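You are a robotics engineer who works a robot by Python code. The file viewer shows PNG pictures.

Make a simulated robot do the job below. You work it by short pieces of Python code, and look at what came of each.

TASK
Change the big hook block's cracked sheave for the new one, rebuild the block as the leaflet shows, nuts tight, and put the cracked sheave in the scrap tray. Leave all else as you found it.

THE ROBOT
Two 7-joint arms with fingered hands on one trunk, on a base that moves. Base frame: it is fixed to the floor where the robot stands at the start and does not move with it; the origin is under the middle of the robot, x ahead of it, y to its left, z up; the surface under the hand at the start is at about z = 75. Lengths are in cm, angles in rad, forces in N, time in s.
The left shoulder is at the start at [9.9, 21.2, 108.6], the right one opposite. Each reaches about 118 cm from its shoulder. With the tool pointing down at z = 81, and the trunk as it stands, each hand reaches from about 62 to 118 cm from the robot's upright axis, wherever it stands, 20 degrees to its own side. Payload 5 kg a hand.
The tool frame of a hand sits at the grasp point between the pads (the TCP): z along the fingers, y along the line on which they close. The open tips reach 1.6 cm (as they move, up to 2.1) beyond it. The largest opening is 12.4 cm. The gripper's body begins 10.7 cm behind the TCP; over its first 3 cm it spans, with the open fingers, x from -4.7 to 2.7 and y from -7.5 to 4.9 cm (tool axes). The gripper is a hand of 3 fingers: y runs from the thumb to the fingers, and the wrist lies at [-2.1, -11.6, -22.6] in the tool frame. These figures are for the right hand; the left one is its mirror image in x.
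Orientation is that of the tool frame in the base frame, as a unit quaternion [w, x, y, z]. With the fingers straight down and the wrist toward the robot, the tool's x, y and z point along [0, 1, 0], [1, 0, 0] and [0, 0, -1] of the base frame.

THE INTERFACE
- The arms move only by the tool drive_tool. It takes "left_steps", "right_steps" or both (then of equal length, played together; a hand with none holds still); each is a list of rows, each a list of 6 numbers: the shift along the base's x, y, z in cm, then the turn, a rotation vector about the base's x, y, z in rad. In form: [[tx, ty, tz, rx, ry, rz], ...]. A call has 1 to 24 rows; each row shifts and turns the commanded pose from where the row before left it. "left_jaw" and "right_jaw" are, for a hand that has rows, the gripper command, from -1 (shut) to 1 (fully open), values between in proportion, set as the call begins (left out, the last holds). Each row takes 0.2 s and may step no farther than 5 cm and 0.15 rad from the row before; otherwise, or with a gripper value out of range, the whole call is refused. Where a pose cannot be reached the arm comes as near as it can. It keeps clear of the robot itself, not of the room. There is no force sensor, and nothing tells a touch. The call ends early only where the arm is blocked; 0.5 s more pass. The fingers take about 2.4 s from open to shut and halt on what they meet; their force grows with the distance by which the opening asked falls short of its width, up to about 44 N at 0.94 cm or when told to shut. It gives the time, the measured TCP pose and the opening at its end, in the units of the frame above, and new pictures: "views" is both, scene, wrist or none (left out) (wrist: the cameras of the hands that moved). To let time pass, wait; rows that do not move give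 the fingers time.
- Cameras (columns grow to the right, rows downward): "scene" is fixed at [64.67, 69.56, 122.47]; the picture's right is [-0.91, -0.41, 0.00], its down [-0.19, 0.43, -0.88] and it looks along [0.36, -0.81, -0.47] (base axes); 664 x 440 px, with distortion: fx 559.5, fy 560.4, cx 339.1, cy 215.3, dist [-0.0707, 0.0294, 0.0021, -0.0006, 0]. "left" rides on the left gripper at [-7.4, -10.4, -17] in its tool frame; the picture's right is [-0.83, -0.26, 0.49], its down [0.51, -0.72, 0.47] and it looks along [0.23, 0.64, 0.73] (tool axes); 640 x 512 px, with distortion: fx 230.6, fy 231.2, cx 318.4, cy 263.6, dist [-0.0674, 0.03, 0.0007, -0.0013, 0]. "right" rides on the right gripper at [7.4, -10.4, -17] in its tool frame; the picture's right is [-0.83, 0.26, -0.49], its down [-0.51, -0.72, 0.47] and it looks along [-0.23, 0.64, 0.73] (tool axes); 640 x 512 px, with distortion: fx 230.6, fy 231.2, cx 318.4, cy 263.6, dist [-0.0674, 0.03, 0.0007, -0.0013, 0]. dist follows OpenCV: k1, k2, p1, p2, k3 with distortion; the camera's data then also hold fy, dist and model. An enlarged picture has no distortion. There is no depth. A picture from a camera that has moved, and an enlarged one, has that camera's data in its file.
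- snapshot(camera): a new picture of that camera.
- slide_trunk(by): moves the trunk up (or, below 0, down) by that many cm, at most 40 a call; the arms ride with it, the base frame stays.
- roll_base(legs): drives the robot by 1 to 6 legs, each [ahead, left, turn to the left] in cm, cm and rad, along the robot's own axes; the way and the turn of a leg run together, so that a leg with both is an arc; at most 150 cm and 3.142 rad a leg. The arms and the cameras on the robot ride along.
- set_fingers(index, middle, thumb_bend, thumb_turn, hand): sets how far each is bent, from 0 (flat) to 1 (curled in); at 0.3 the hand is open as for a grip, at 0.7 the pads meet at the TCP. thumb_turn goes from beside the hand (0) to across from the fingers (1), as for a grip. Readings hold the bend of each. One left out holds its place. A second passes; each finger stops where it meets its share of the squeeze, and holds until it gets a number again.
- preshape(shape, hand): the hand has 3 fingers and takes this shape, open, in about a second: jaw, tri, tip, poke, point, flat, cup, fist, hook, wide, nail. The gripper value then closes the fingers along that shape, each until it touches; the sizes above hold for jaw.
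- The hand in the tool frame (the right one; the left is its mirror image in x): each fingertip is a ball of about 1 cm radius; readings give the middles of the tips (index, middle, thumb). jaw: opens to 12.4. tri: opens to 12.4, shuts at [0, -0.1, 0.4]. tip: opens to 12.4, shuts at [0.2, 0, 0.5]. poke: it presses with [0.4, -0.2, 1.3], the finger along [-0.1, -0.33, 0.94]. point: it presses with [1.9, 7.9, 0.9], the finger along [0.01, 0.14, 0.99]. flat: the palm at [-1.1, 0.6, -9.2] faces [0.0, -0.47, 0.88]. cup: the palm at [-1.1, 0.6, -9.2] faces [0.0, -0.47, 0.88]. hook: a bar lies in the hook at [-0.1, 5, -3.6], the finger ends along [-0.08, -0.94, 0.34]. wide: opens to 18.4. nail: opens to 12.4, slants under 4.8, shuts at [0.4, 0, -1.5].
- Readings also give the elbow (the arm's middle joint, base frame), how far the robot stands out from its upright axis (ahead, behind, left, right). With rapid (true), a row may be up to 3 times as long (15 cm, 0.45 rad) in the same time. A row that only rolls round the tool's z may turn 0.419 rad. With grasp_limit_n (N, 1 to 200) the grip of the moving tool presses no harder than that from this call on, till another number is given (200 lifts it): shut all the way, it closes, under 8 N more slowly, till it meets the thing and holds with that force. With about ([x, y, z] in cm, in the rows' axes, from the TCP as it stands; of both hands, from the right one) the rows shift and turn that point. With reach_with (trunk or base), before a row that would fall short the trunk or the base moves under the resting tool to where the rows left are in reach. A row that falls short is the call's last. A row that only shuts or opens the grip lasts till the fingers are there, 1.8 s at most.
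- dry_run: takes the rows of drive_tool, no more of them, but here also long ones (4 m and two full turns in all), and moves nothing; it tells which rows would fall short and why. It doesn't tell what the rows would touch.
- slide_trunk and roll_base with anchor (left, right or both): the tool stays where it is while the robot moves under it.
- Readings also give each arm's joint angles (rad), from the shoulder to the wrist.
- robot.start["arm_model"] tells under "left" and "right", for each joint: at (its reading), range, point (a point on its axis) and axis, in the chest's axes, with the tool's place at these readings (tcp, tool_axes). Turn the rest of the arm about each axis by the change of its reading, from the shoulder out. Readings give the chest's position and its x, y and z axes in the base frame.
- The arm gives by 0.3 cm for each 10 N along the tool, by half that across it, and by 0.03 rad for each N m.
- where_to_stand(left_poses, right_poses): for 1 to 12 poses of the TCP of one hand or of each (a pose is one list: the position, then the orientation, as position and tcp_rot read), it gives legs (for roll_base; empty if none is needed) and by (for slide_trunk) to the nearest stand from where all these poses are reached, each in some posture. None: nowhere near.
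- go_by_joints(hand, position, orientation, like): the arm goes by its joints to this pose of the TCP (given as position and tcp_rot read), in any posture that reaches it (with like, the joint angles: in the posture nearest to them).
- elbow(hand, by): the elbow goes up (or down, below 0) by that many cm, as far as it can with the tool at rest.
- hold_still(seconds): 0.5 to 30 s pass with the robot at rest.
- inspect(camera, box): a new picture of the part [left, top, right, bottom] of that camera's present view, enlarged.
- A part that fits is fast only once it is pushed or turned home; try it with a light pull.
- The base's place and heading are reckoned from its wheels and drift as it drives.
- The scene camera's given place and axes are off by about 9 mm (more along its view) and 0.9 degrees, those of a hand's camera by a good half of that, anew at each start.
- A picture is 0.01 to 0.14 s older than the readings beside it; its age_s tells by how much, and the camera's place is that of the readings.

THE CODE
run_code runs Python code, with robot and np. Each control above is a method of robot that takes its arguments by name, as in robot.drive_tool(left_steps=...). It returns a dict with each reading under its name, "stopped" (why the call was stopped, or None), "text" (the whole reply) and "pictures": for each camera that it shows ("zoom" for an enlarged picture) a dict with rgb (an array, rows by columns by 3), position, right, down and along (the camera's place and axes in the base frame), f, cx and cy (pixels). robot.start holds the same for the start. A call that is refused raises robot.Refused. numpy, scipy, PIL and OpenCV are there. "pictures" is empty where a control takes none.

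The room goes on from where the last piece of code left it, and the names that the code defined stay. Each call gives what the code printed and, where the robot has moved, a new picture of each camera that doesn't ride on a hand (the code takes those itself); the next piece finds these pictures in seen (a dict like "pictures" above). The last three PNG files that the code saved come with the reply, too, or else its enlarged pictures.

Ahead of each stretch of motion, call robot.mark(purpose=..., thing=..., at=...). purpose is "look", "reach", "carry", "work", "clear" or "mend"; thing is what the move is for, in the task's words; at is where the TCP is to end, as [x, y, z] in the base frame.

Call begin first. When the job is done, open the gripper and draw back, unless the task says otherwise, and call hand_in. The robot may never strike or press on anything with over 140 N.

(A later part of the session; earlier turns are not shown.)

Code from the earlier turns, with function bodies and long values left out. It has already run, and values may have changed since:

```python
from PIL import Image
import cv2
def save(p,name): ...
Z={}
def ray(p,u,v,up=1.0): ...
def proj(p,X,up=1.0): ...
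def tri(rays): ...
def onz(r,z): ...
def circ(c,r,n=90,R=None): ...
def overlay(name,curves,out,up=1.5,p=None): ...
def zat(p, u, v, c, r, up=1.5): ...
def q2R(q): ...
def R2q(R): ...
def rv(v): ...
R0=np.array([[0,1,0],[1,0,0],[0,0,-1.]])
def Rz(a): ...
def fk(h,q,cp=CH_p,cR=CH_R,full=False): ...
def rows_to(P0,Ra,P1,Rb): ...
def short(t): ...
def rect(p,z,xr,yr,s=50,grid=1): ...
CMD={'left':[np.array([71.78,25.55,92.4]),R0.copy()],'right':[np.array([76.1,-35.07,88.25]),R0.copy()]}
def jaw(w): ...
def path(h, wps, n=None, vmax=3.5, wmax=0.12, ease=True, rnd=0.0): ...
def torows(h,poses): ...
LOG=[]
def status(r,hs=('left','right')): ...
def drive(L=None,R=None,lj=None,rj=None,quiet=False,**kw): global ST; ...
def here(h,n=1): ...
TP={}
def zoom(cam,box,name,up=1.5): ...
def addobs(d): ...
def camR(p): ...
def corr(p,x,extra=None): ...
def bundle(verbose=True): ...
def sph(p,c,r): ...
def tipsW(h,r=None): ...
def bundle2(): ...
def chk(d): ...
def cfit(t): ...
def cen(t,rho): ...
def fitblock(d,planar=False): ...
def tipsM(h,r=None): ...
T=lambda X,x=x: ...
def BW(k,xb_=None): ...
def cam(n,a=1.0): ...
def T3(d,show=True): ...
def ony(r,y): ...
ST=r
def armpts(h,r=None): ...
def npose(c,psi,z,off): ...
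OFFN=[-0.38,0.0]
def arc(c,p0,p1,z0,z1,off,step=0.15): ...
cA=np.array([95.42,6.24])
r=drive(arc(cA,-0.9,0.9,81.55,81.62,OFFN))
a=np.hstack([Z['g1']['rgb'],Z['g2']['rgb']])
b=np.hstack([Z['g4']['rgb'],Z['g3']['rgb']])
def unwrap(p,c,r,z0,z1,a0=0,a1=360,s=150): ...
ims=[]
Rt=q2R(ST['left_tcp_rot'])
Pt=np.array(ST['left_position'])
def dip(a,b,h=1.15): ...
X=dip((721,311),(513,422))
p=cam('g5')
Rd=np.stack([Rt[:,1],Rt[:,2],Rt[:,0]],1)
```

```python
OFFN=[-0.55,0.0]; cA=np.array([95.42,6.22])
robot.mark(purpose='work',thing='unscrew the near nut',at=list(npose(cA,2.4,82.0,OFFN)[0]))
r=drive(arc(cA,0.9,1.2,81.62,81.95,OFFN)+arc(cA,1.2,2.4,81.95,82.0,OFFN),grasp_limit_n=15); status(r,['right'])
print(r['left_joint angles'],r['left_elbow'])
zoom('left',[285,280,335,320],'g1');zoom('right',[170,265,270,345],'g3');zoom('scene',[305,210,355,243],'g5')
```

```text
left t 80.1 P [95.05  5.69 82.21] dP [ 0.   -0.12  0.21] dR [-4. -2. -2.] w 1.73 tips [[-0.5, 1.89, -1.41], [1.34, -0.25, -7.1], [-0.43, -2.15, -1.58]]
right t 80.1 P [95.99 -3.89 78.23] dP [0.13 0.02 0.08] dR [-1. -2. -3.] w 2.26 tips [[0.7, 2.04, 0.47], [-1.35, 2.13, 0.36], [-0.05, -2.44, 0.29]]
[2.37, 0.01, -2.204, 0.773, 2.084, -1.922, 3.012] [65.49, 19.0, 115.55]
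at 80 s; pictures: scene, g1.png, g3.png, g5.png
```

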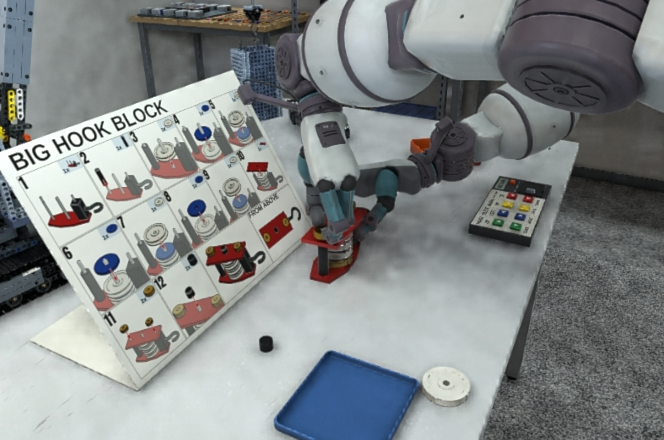

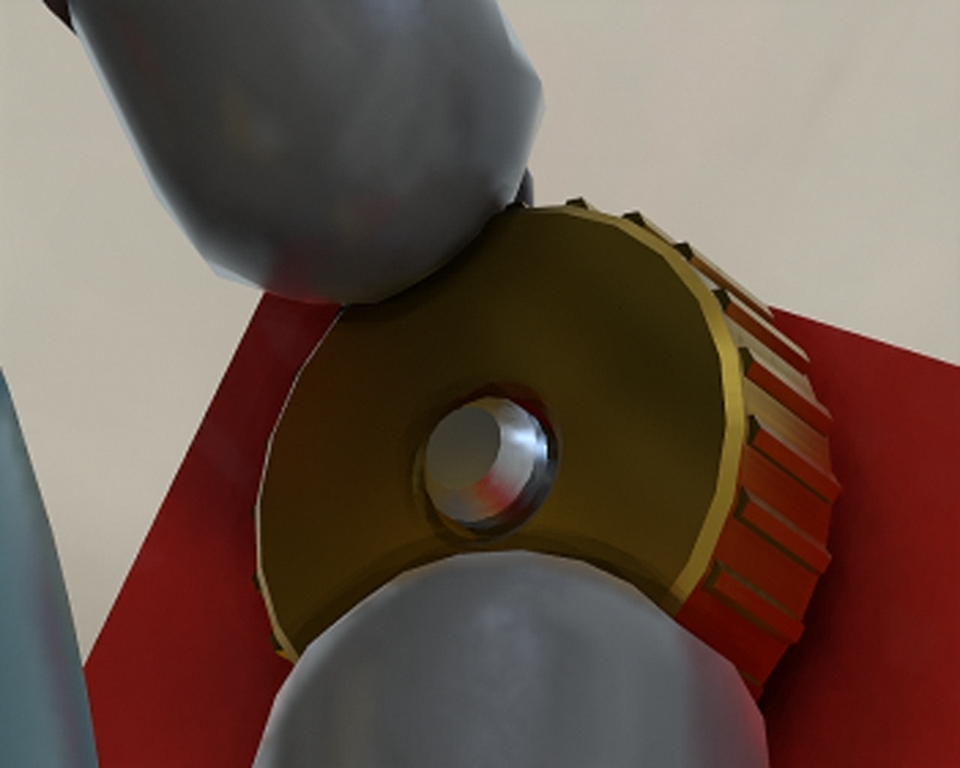

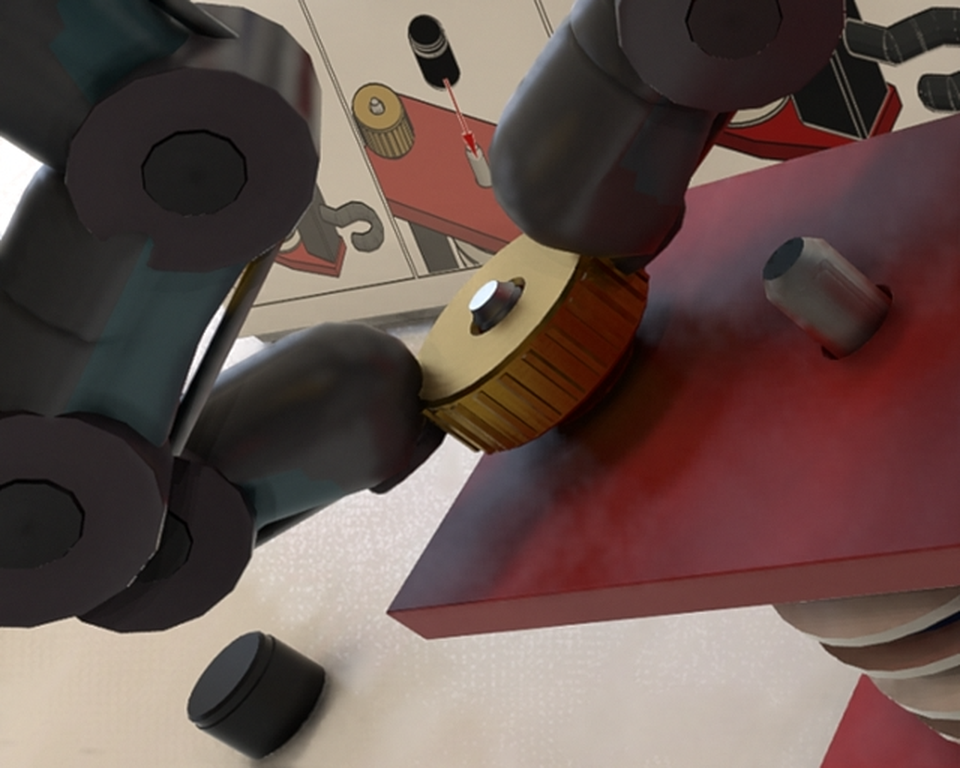

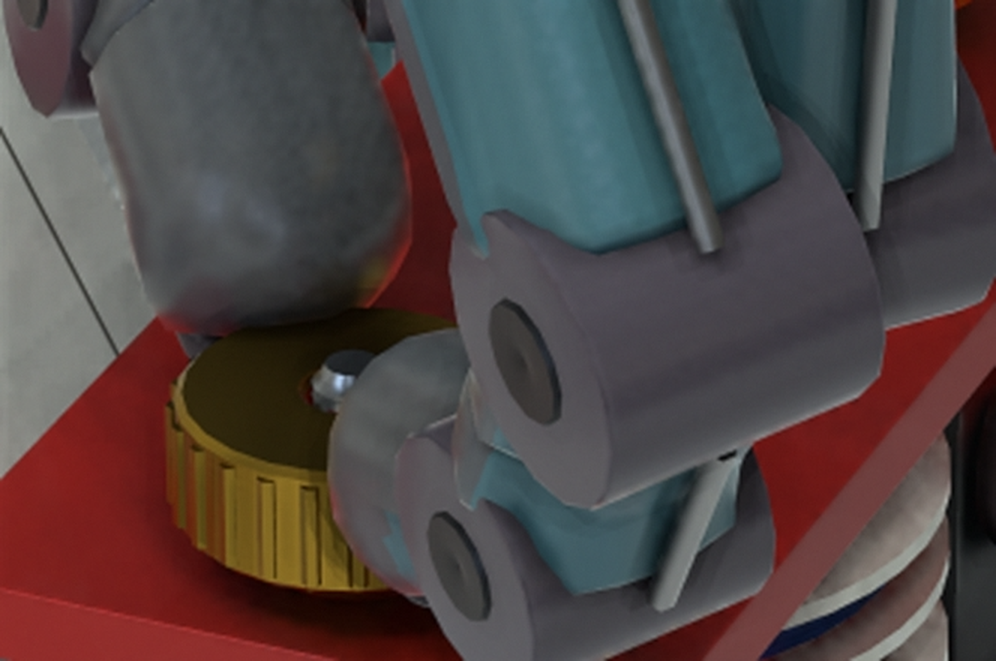

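```python
def back(c,p0,p1,z0,z1,off,lift=0.7,step=0.3):
    n=int(np.ceil(abs(p1-p0)/step-1e-6))+1; out=[]
    for k in range(1,n+1):
        t=k/n; u=0.7*t+0.3*(0.5-0.5*np.cos(np.pi*t))
        out.append(npose(c,p0+(p1-p0)*u,z0+(z1-z0)*t+lift*min(1,2.5*np.sin(np.pi*t)),off))
    return out
def fwd(c,p0,p1,z0,z1,off,step=0.2):
    n=int(np.ceil(abs(p1-p0)/step-1e-6))+1
    us=[0.7*(k/n)+0.3*(0.5-0.5*np.cos(np.pi*k/n)) for k in range(1,n+1)]
    return [npose(c,p0+(p1-p0)*u,z0+(z1-z0)*u,off) for u in us]
PSI=2.4; TURN={'A':3.3,'B':0.0}
def stroke(nm,c,p0,p1,z0,z1,F=15,wopen=3.5,lift=0.7):
    global PSI
    drive(here('left')+back(c,PSI,p0,CMD['left'][0][2],z0,OFFN,lift),lj=wopen,rapid=True,quiet=True)
    r=drive(here('left')+fwd(c,p0,p1,z0,z1,OFFN),lj=0,grasp_limit_n=F,rapid=True); PSI=p1; TURN[nm]+=p1-p0
    return r
robot.mark(purpose='work',thing='unscrew the near nut',at=list(npose(cA,2.2,82.0,OFFN)[0]))
ims=[]
for k in range(2):
    r=stroke('A',cA,-0.95,2.2,81.85,81.95); print(r['left_joint angles'])
    zoom('left',[285,280,335,320],'g1');zoom('right',[200,280,250,320],'g3'); ims.append(np.hstack([Z['g1']['rgb'],Z['g3']['rgb']]))
Image.fromarray(np.vstack(ims)).save('o1.png')
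```

```text
left t 89.6 P [94.95  5.98 82.36] dP [-0.03  0.08  0.41] dR [ 1. -2. -5.] w 1.64 tips [[-0.48, 1.76, -1.44], [1.31, -0.21, -7.09], [-0.18, -2.11, -1.65]]
[2.32, 0.075, -2.007, 0.876, 1.806, -1.963, 2.913]
left t 98.8 P [94.97  5.87 82.19] dP [-0.01 -0.03  0.24] dR [ 2. -8. -3.] w 1.73 tips [[-0.55, 1.74, -1.45], [1.26, -0.31, -7.14], [-0.19, -2.0, -1.64]]
[2.32, 0.077, -2.0, 0.881, 1.798, -1.963, 2.922]
at 99 s; pictures: scene, g1.png, g3.png, o1.png
```

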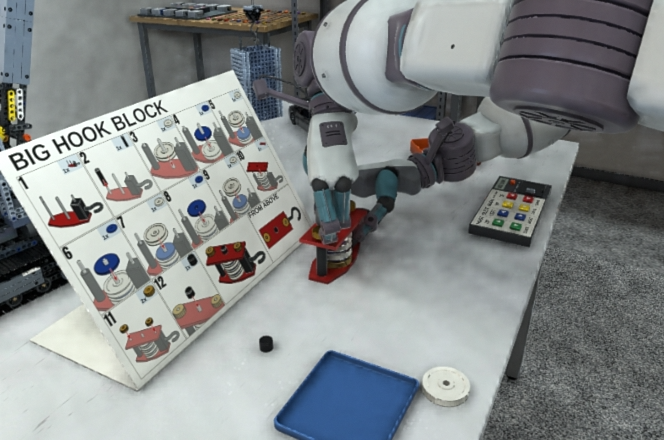

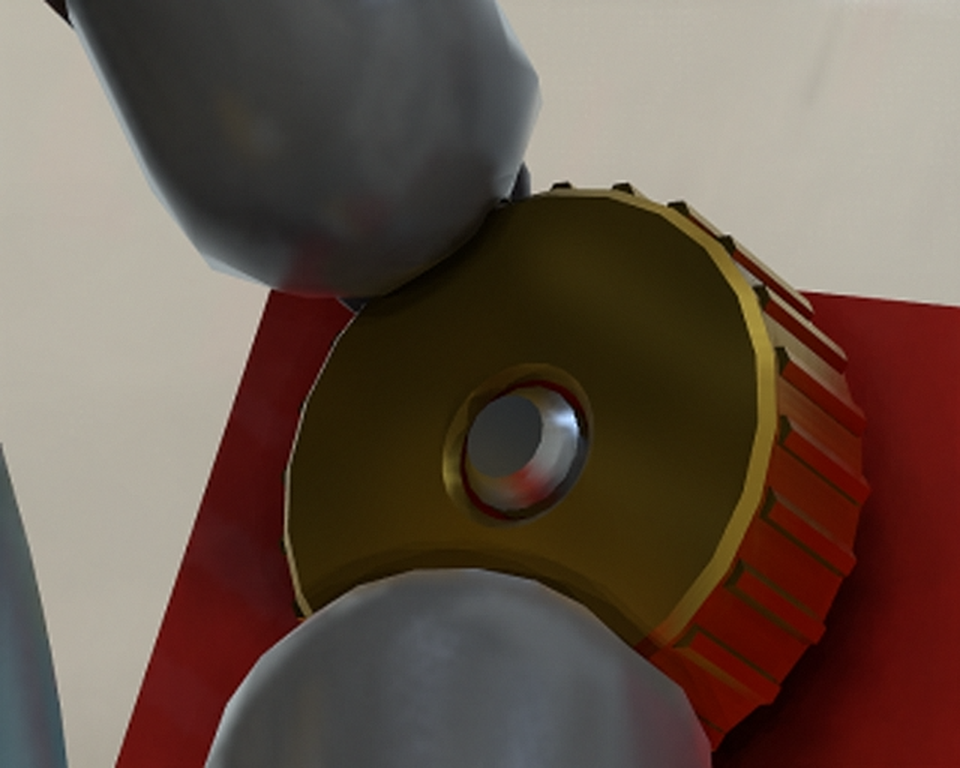

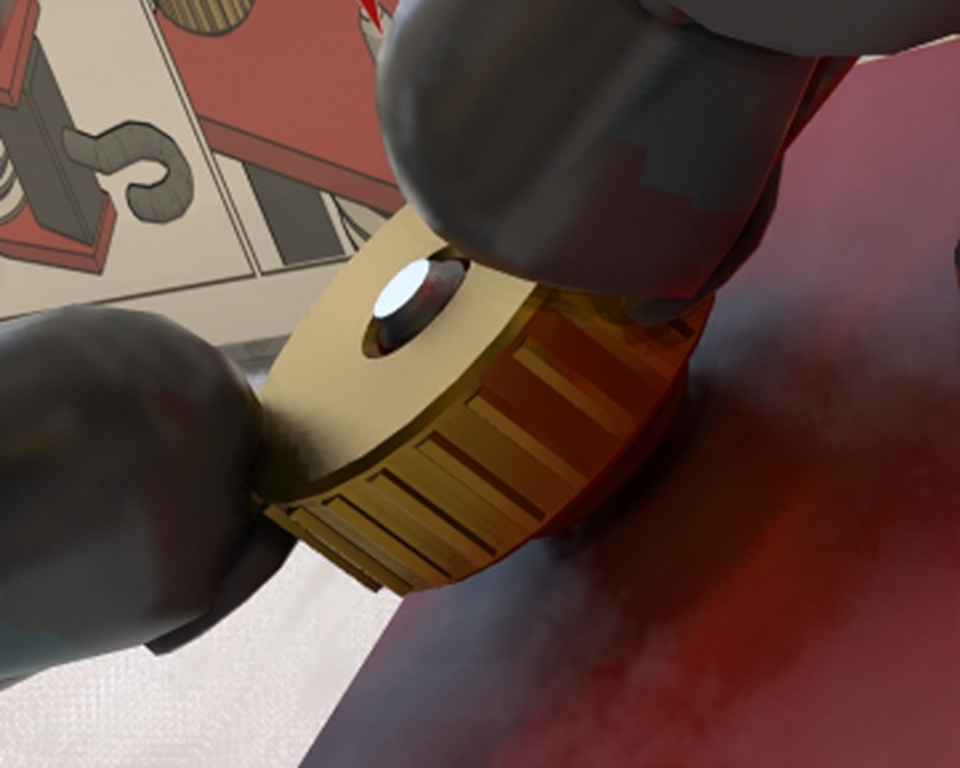

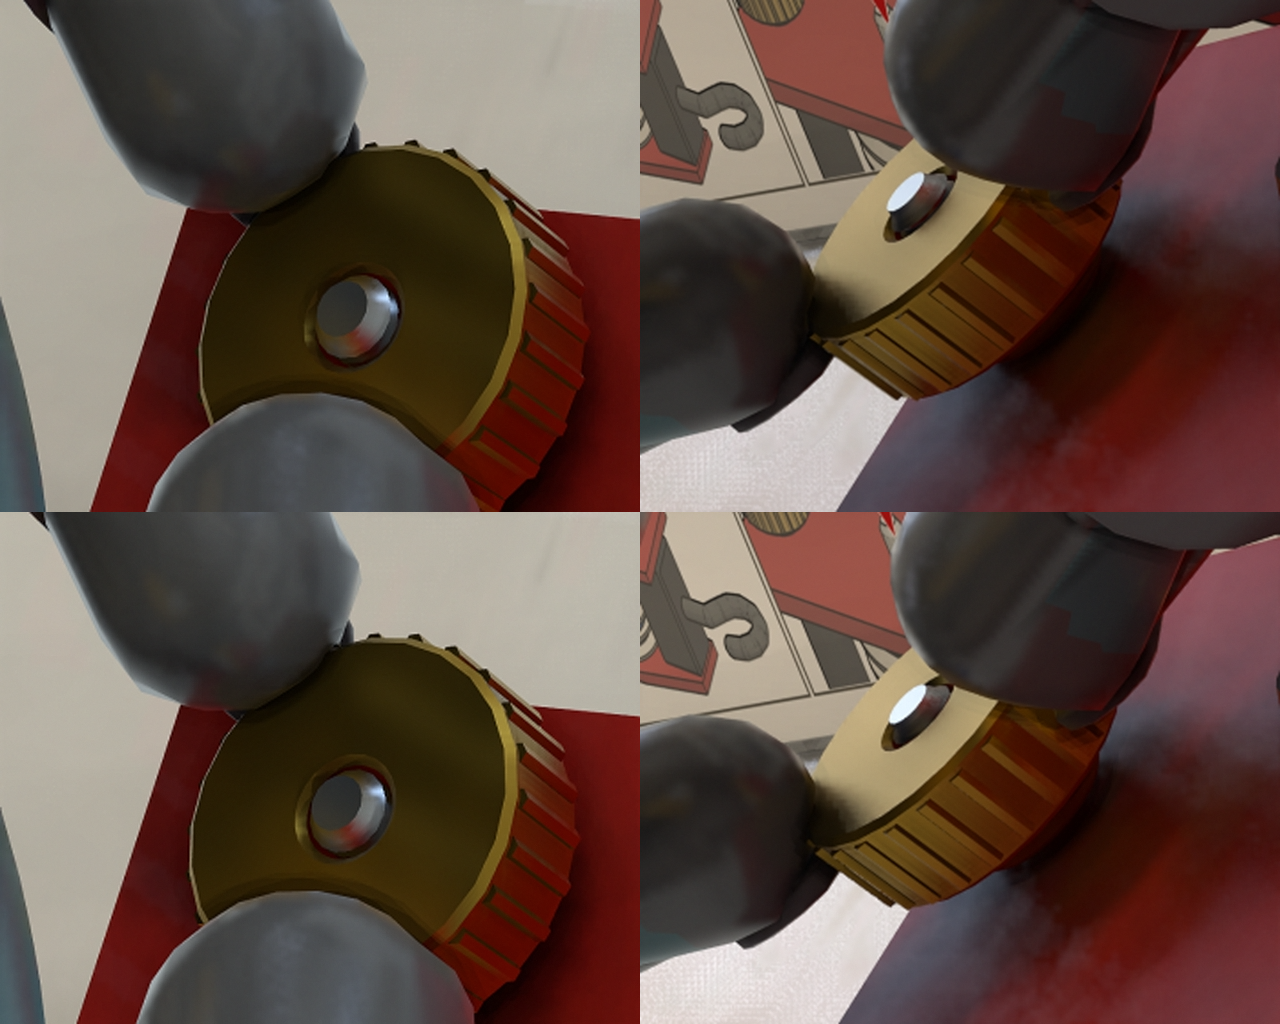

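```python
ims=[]
for k in range(2):
    r=stroke('A',cA,-0.95,2.2,81.85,82.15)
    zoom('left',[285,280,335,320],'g1');zoom('right',[200,280,250,320],'g3'); ims.append(np.hstack([Z['g1']['rgb'],Z['g3']['rgb']]))
Image.fromarray(np.vstack(ims)).save('o1.png'); print(TURN['A']/2/np.pi)
import os
for f in ('g1.png','g3.png'): os.remove(f)
```

```text
left t 108.2 P [94.91  5.88 82.5 ] dP [-0.07 -0.02  0.35] dR [ 3. -3. -3.] w 1.72 tips [[-0.52, 1.78, -1.52], [1.29, -0.15, -7.11], [-0.24, -1.96, -1.57]]
left t 116.9 P [94.95  5.97 82.4 ] dP [-0.03  0.07  0.25] dR [6. 2. 4.] w 1.63 tips [[-0.51, 1.73, -1.3], [1.2, -0.32, -7.11], [-0.27, -2.08, -1.58]]
2.5305635951611363
at 117 s; pictures: scene, o1.png
```

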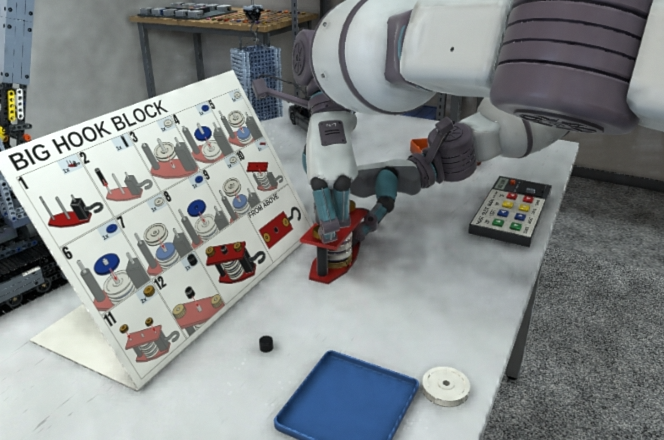

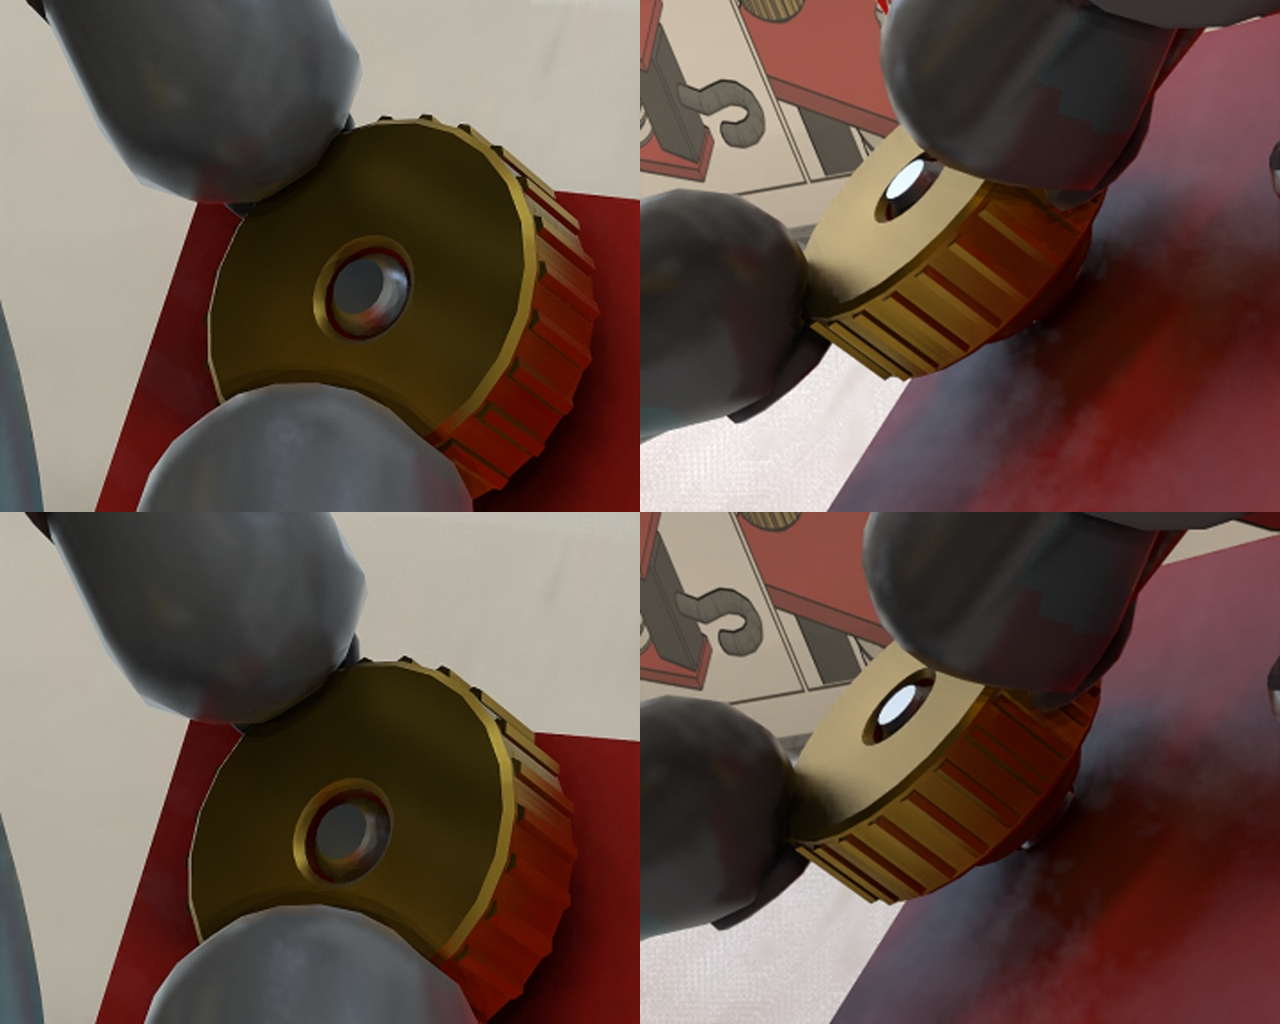

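```python
def pair(out='o1.png',lb=[285,280,335,320],rb=[200,275,250,315]):
    a=robot.inspect(camera='left',box=lb)['pictures']['zoom']; b=robot.inspect(camera='right',box=rb)['pictures']['zoom']
    return np.hstack([a['rgb'],b['rgb']])
rows=torows('left',back(cA,2.2,-2.4,82.15,82.2,OFFN)); print(len(rows),short(robot.dry_run(left_steps=rows)['text']))
ims=[]
for k in range(2):
    r=stroke('A',cA,-2.4,2.2,82.2,82.35); ims.append(pair()); print(LOG[-2][1]['left_joint angles'],LOG[-2][1]['left_elbow'],LOG[-2][1]['left_position'],LOG[-2][0]['left'][0])
Image.fromarray(np.vstack(ims)).save('o1.png'); print(TURN['A']/2/np.pi)
```

```text
17 every row is in reach
left t 128.9 P [94.92  5.97 82.43] dP [-0.06  0.07  0.08] dR [1. 3. 3.] w 1.75 tips [[-0.48, 1.72, -1.41], [1.34, -0.3, -7.08], [-0.29, -2.23, -1.72]]
[2.307, 0.106, -1.955, 0.951, 1.693, -1.96, 2.831] [65.72, 22.96, 113.84] [94.83, 6.09, 82.56] [94.93  5.96 82.35]
left t 141.0 P [94.92  5.95 82.67] dP [-0.06  0.05  0.32] dR [-1. -3.  3.] w 1.67 tips [[-0.56, 1.71, -1.38], [1.24, -0.36, -7.13], [-0.35, -2.12, -1.77]]
[2.327, 0.106, -1.97, 0.955, 1.716, -1.957, 2.829] [65.19, 23.1, 114.03] [94.86, 6.05, 82.64] [94.93  5.96 82.35]
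3.9947890716065735
at 141 s; pictures: scene, o1.png
```

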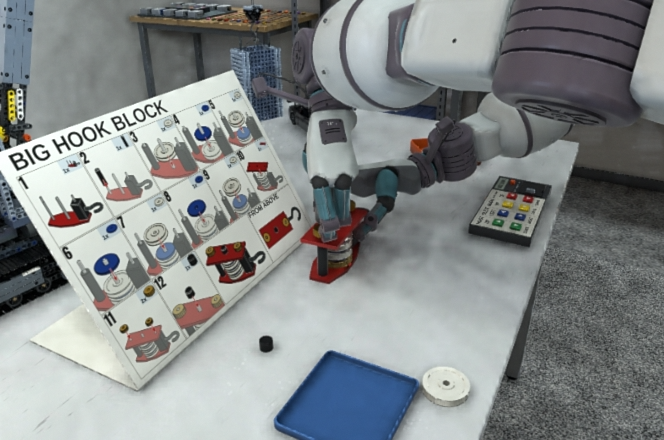

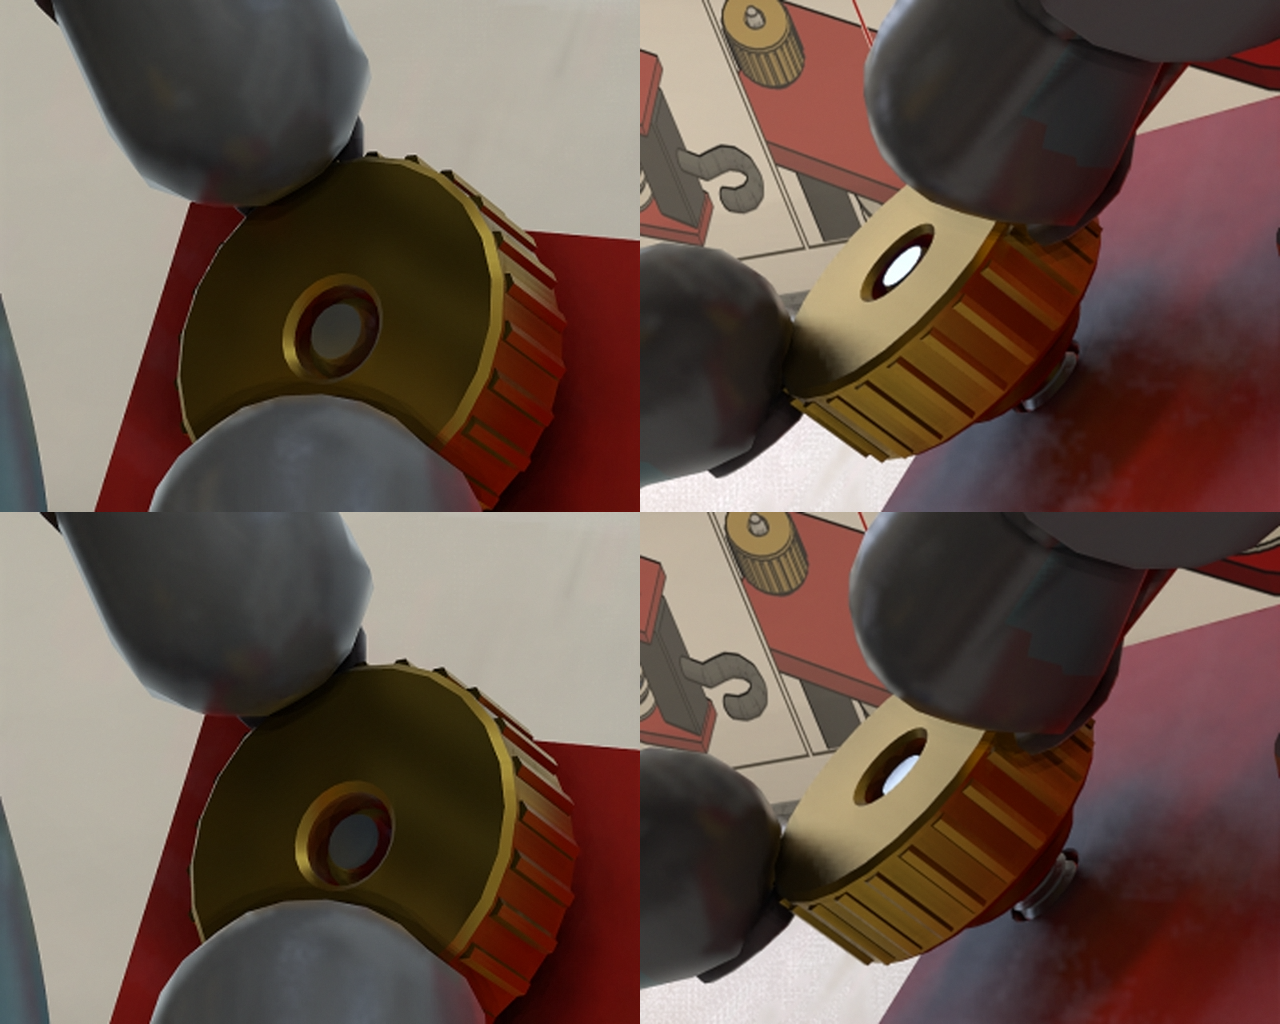

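```python
def fwd(c,p0,p1,z0,z1,off,step=0.22):
    n=int(np.ceil(abs(p1-p0)/step-1e-6))+1
    us=[0.7*(k/n)+0.3*(0.5-0.5*np.cos(np.pi*k/n)) for k in range(1,n+1)]
    return [npose(c,p0+(p1-p0)*u,z0+(z1-z0)*u,off) for u in us]
ims=[]
for k in range(2):
    r=stroke('A',cA,-2.5,2.2,82.2,82.35); ims.append(pair())
Image.fromarray(np.vstack(ims)).save('o1.png'); print(TURN['A']/2/np.pi)
```

```text
left t 152.7 P [94.94  5.86 82.57] dP [-0.04 -0.04  0.22] dR [2. 1. 4.] w 1.66 tips [[-0.48, 1.71, -1.43], [1.19, -0.2, -7.1], [-0.25, -2.12, -1.72]]
left t 163.8 P [94.89  5.88 82.59] dP [-0.09 -0.02  0.24] dR [ 3. -1. -5.] w 1.74 tips [[-0.43, 1.69, -1.51], [1.24, -0.33, -7.03], [-0.16, -2.08, -1.69]]
5.490845536670389
at 164 s; pictures: scene, o1.png
```

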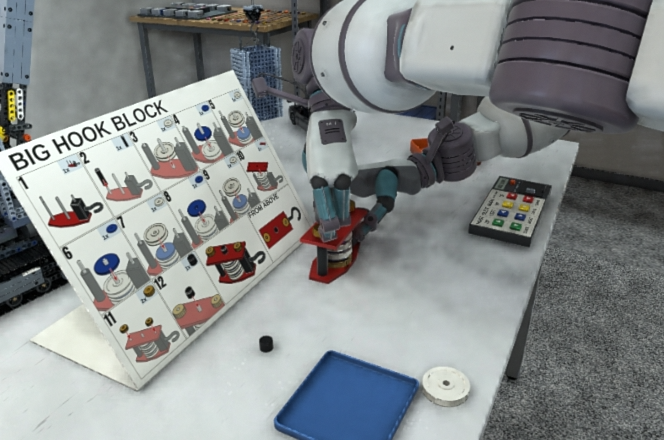

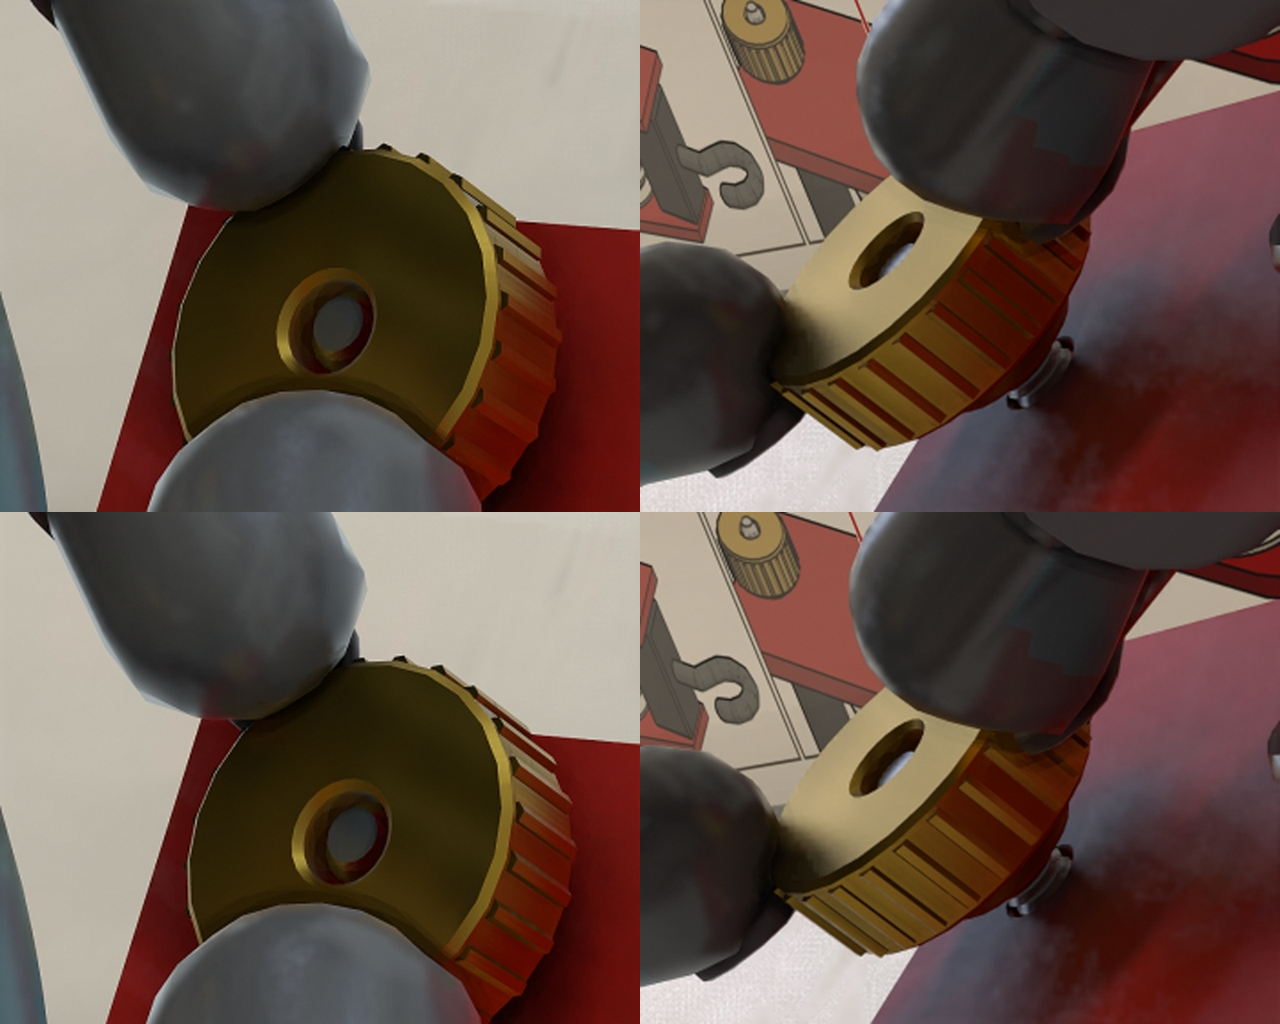

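```python
robot.mark(purpose='reach',thing='near nut',at=list(npose(cA,0,81.97,OFFN)[0]))
r=drive(here('left')+back(cA,2.2,0.0,82.35,81.97,OFFN),lj=3.5,rapid=True); PSI=0
robot.mark(purpose='carry',thing='near nut',at=list(npose(cA,0,84.5,OFFN)[0]))
r=drive(here('left',2),lj=0,grasp_limit_n=15)
zoom('left',[275,270,345,326],'nA0')
r=drive(path('left',[npose(cA,0,82.7,OFFN)],n=3))
zoom('left',[275,270,345,326],'g1');zoom('right',[180,260,270,332],'g2')
```

```text
left t 167.1 P [95.31  6.78 82.13] dP [-0.11  0.01  0.16] dR [ 3. -6. -8.] w 3.45 tips [[-0.38, 2.66, -1.43], [1.21, -0.46, -5.74], [-0.35, -2.81, -1.57]]
left t 168.8 P [95.3   6.86 82.37] dP [-0.12  0.09  0.4 ] dR [-3. -3. -4.] w 1.93 tips [[-0.59, 1.87, -1.52], [1.17, -0.46, -6.69], [-0.32, -2.11, -1.72]]
left t 170.6 P [95.37  6.71 82.79] dP [-0.05 -0.06  0.09] dR [-3. -3. -3.] w 1.71 tips [[-0.6, 1.69, -1.5], [1.18, -0.27, -7.12], [-0.3, -2.23, -1.69]]
at 171 s; pictures: scene, nA0.png, g1.png, g2.png
```

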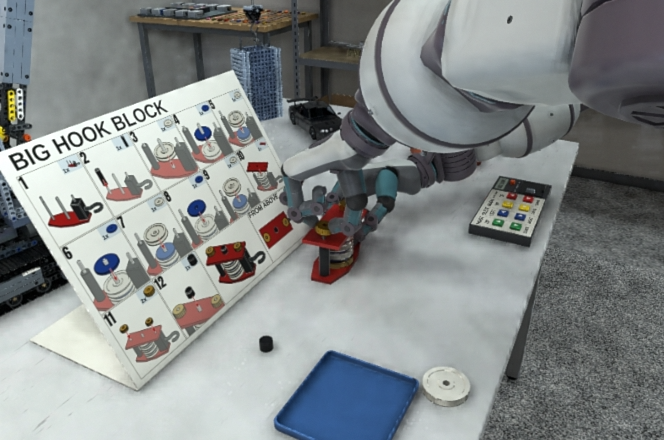

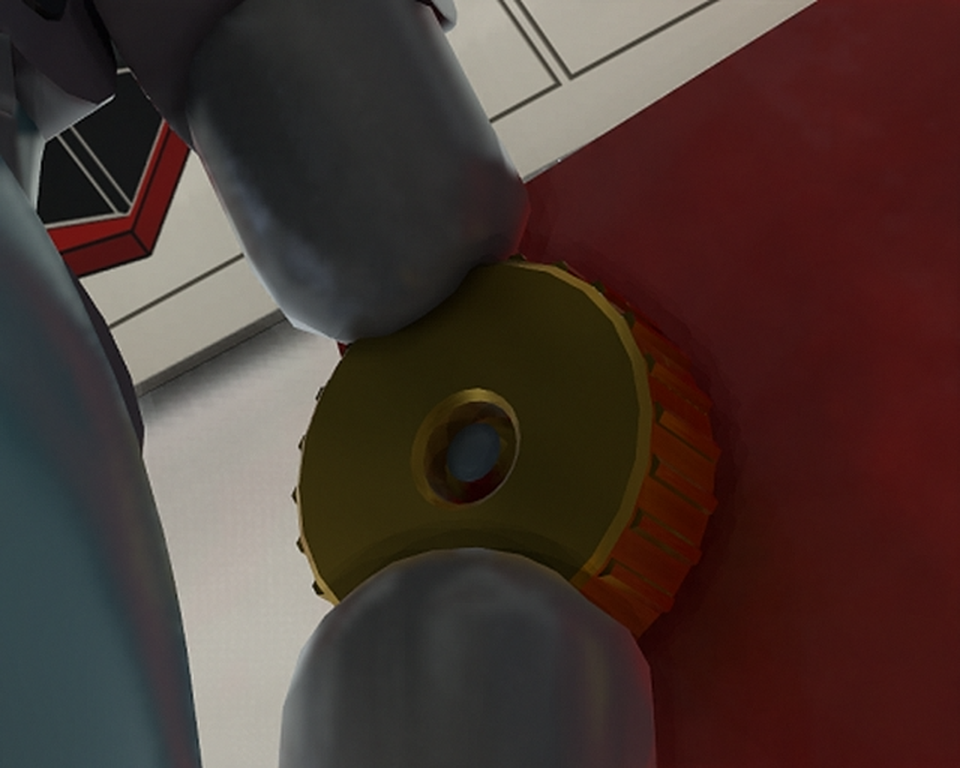

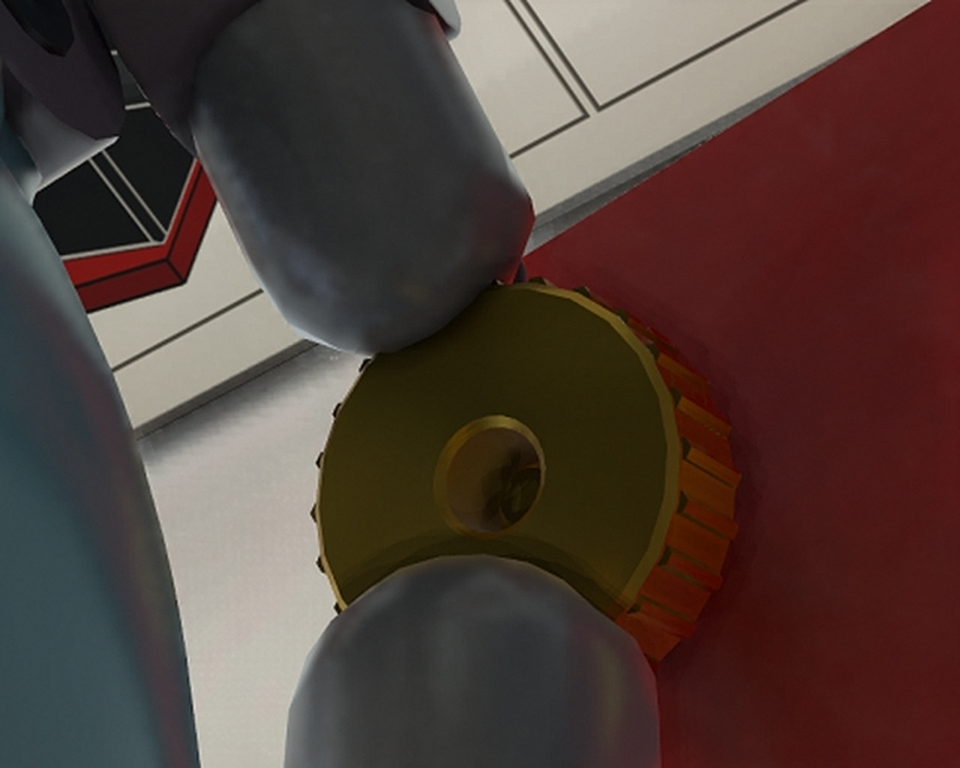

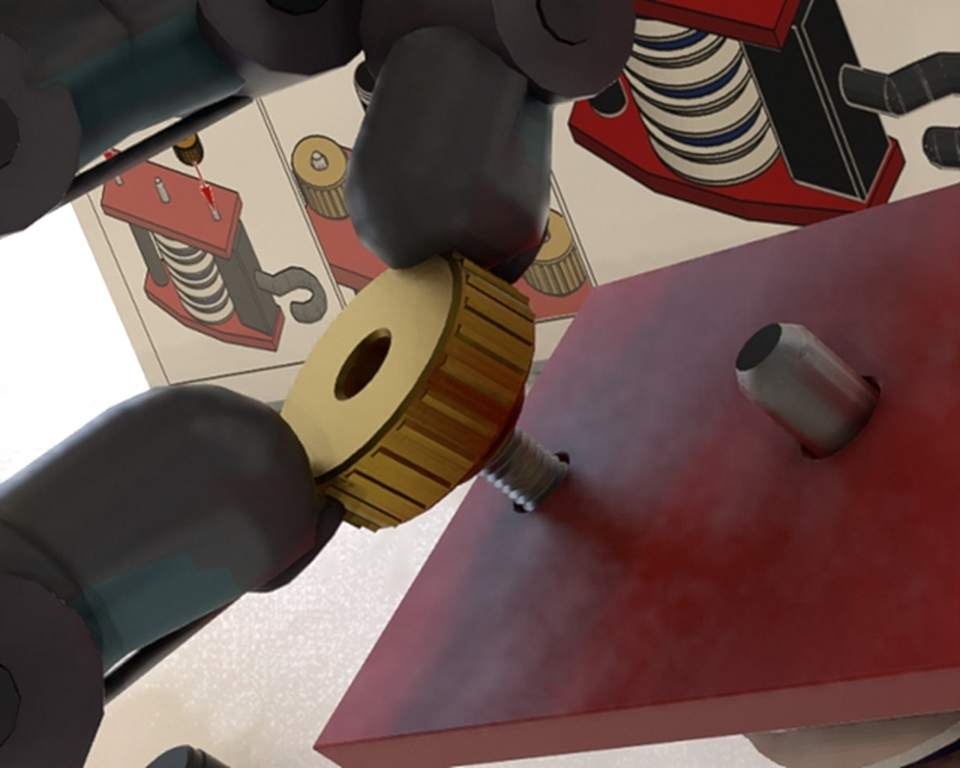

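```python
def intool(n,uv,zt):
    # point on the pixel ray at height zt along the tool z, in the tool frame
    h=Z[n]['cam']; Pm,Rm=TP[n][2:]; o,d=ray(cam(n),*uv,1.5); o=Rm.T@(o-Pm); d=Rm.T@d
    return o+d*(zt-o[2])/d[2]
X=T3({'g1':(490,474),'g2':(363,364)}); print('nut top in tool',q2R(ST['left_tcp_rot']).T@(X-ST['left_position']))
PA=np.array([95.0,19.3,75.2])
robot.mark(purpose='carry',thing='near nut',at=list(PA))
P=CMD['left'][0]
r=drive(path('left',[(P+[0,0,2.6],R0),([95.2,12,85.0],R0),([95,19.3,79],R0),(PA+[0,0,0.8],R0)],n=14,rnd=0.5))
zoom('left',[275,270,345,326],'g1');zoom('scene',[245,295,305,335],'g3');zoom('right',[140,325,200,373],'g2')
```

```text
[95.1   6.09 83.96] [0.07 0.07]
nut top in tool [-0.62 -0.27 -1.16]
left t 173.7 P [94.91 19.29 76.25] dP [-0.09 -0.01  0.25] dR [-3. -3. -4.] w 1.67 tips [[-0.6, 1.69, -1.5], [1.18, -0.27, -7.12], [-0.44, -2.27, -1.59]]
at 174 s; pictures: scene, g1.png, g3.png, g2.png
```

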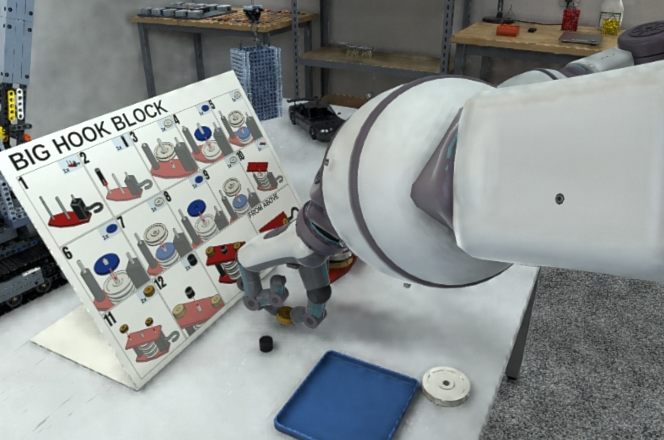

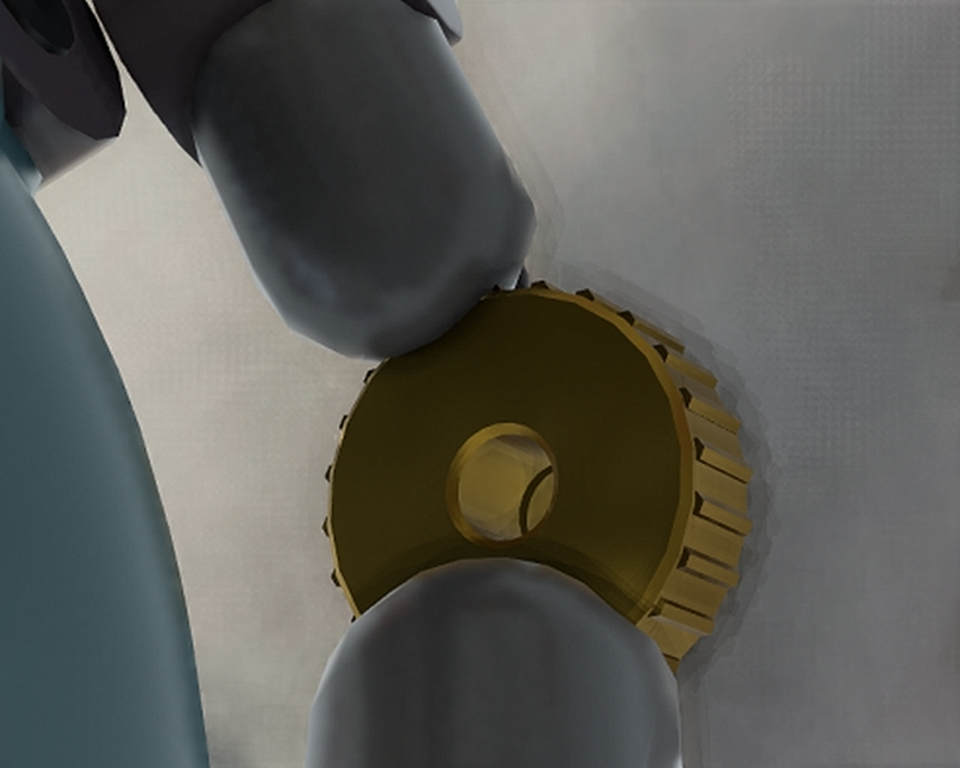

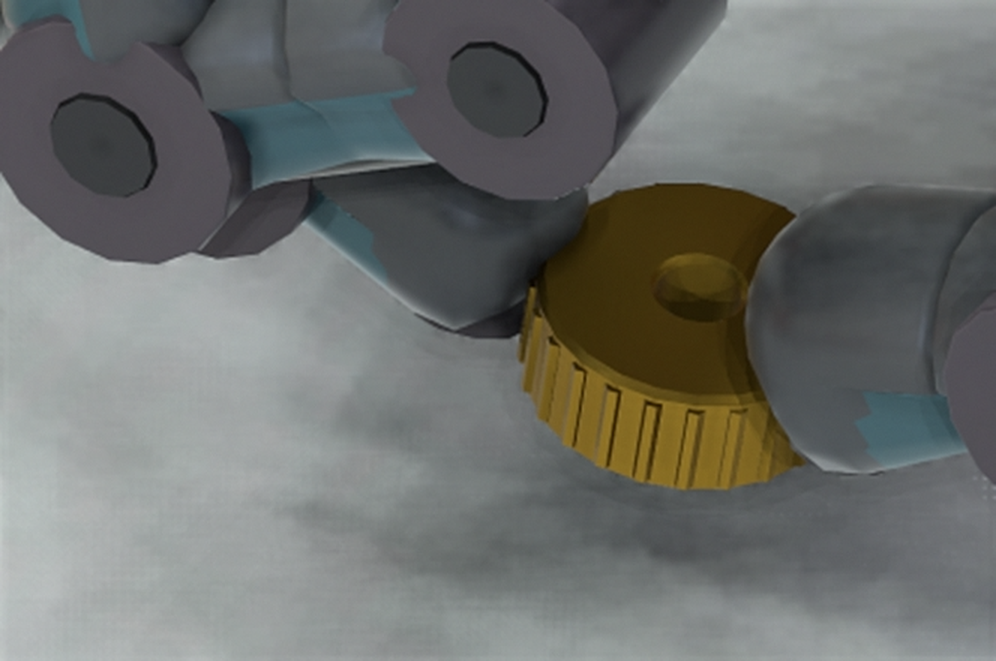

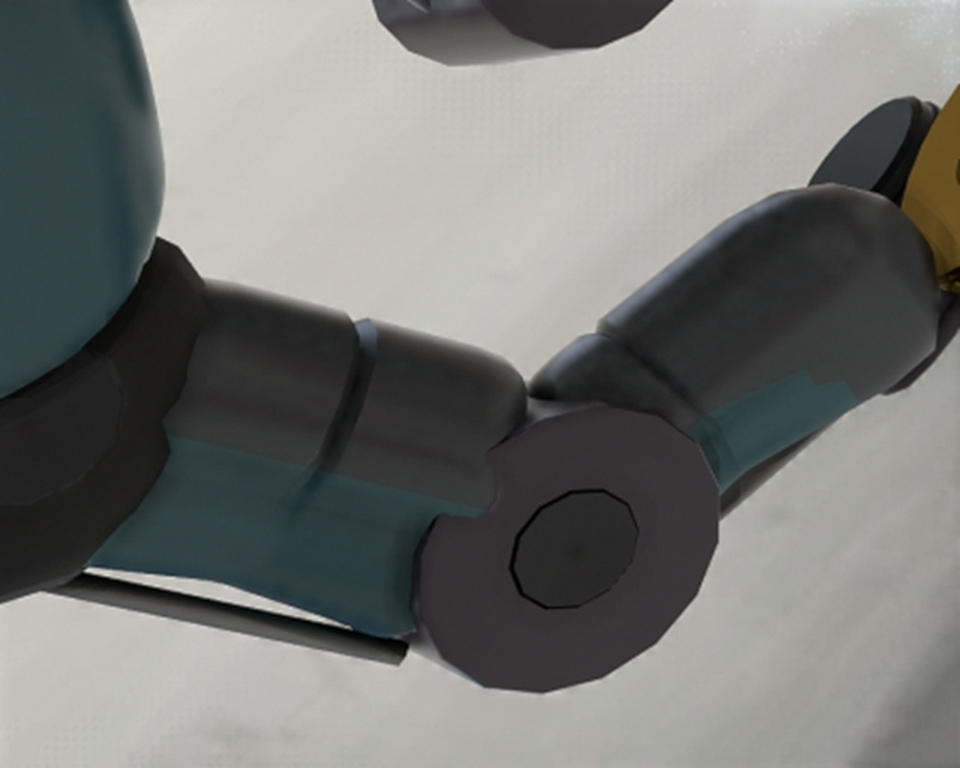

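```python
X=T3({'g1':(502,484),'g3':(700,287)}); dz=X[2]-1.4-74.95; print(dz)
P=CMD['left'][0]-[0,0,dz+0.02]
r=drive(path('left',[(P,R0)],n=3))
robot.mark(purpose='clear',thing='near nut',at=list(P+[0,0,4]))
r=drive(here('left',2),lj=3.8); PA=P.copy()
zoom('left',[275,270,345,326],'nutAL');zoom('scene',[245,295,305,335],'g3')
cB=np.array([95.85,-3.48])
robot.mark(purpose='reach',thing='far nut',at=list(npose(cB,-0.9,84,OFFN)[0]))
pl_=path('left',[(P+[0,0,4.0],R0),([95.3,12,86],Rz(-0.3)@R0),([95.8,0,86],Rz(-0.8)@R0),npose(cB,-0.9,84.2,OFFN)],n=16,rnd=0.6)
print(short(robot.dry_run(left_steps=torows('left',pl_))['text']))
r=drive(pl_); print(r['left_joint angles'],r['left_elbow'])
zoom('left',[250,235,400,355],'g1');zoom('right',[190,245,340,365],'g2')
```

```text
[94.68 18.73 77.29] [0.08 0.08]
0.9391431331789164
left t 174.5 P [95.03 19.26 75.32] dP [ 0.03 -0.04  0.28] dR [-3. -3. -3.] w 1.68 tips [[-0.6, 1.69, -1.5], [1.18, -0.27, -7.12], [-0.44, -2.27, -1.59]]
left t 176.1 P [95.11 19.35 75.22] dP [0.11 0.05 0.18] dR [-3. -3. -4.] w 3.81 tips [[-0.39, 2.85, -1.47], [1.29, -0.4, -5.64], [-0.26, -3.0, -1.61]]
every row is in reach
left t 179.9 P [96.08 -3.11 84.62] dP [-0.2   0.03  0.42] dR [-3. -3. -3.] w 3.83 tips [[-0.39, 2.85, -1.47], [1.29, -0.4, -5.64], [-0.26, -3.0, -1.61]]
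[2.407, 0.466, -1.901, 1.44, 1.766, -0.712, 0.028] [61.57, 39.78, 115.47]
at 180 s; pictures: scene, g3.png, g1.png, g2.png
```

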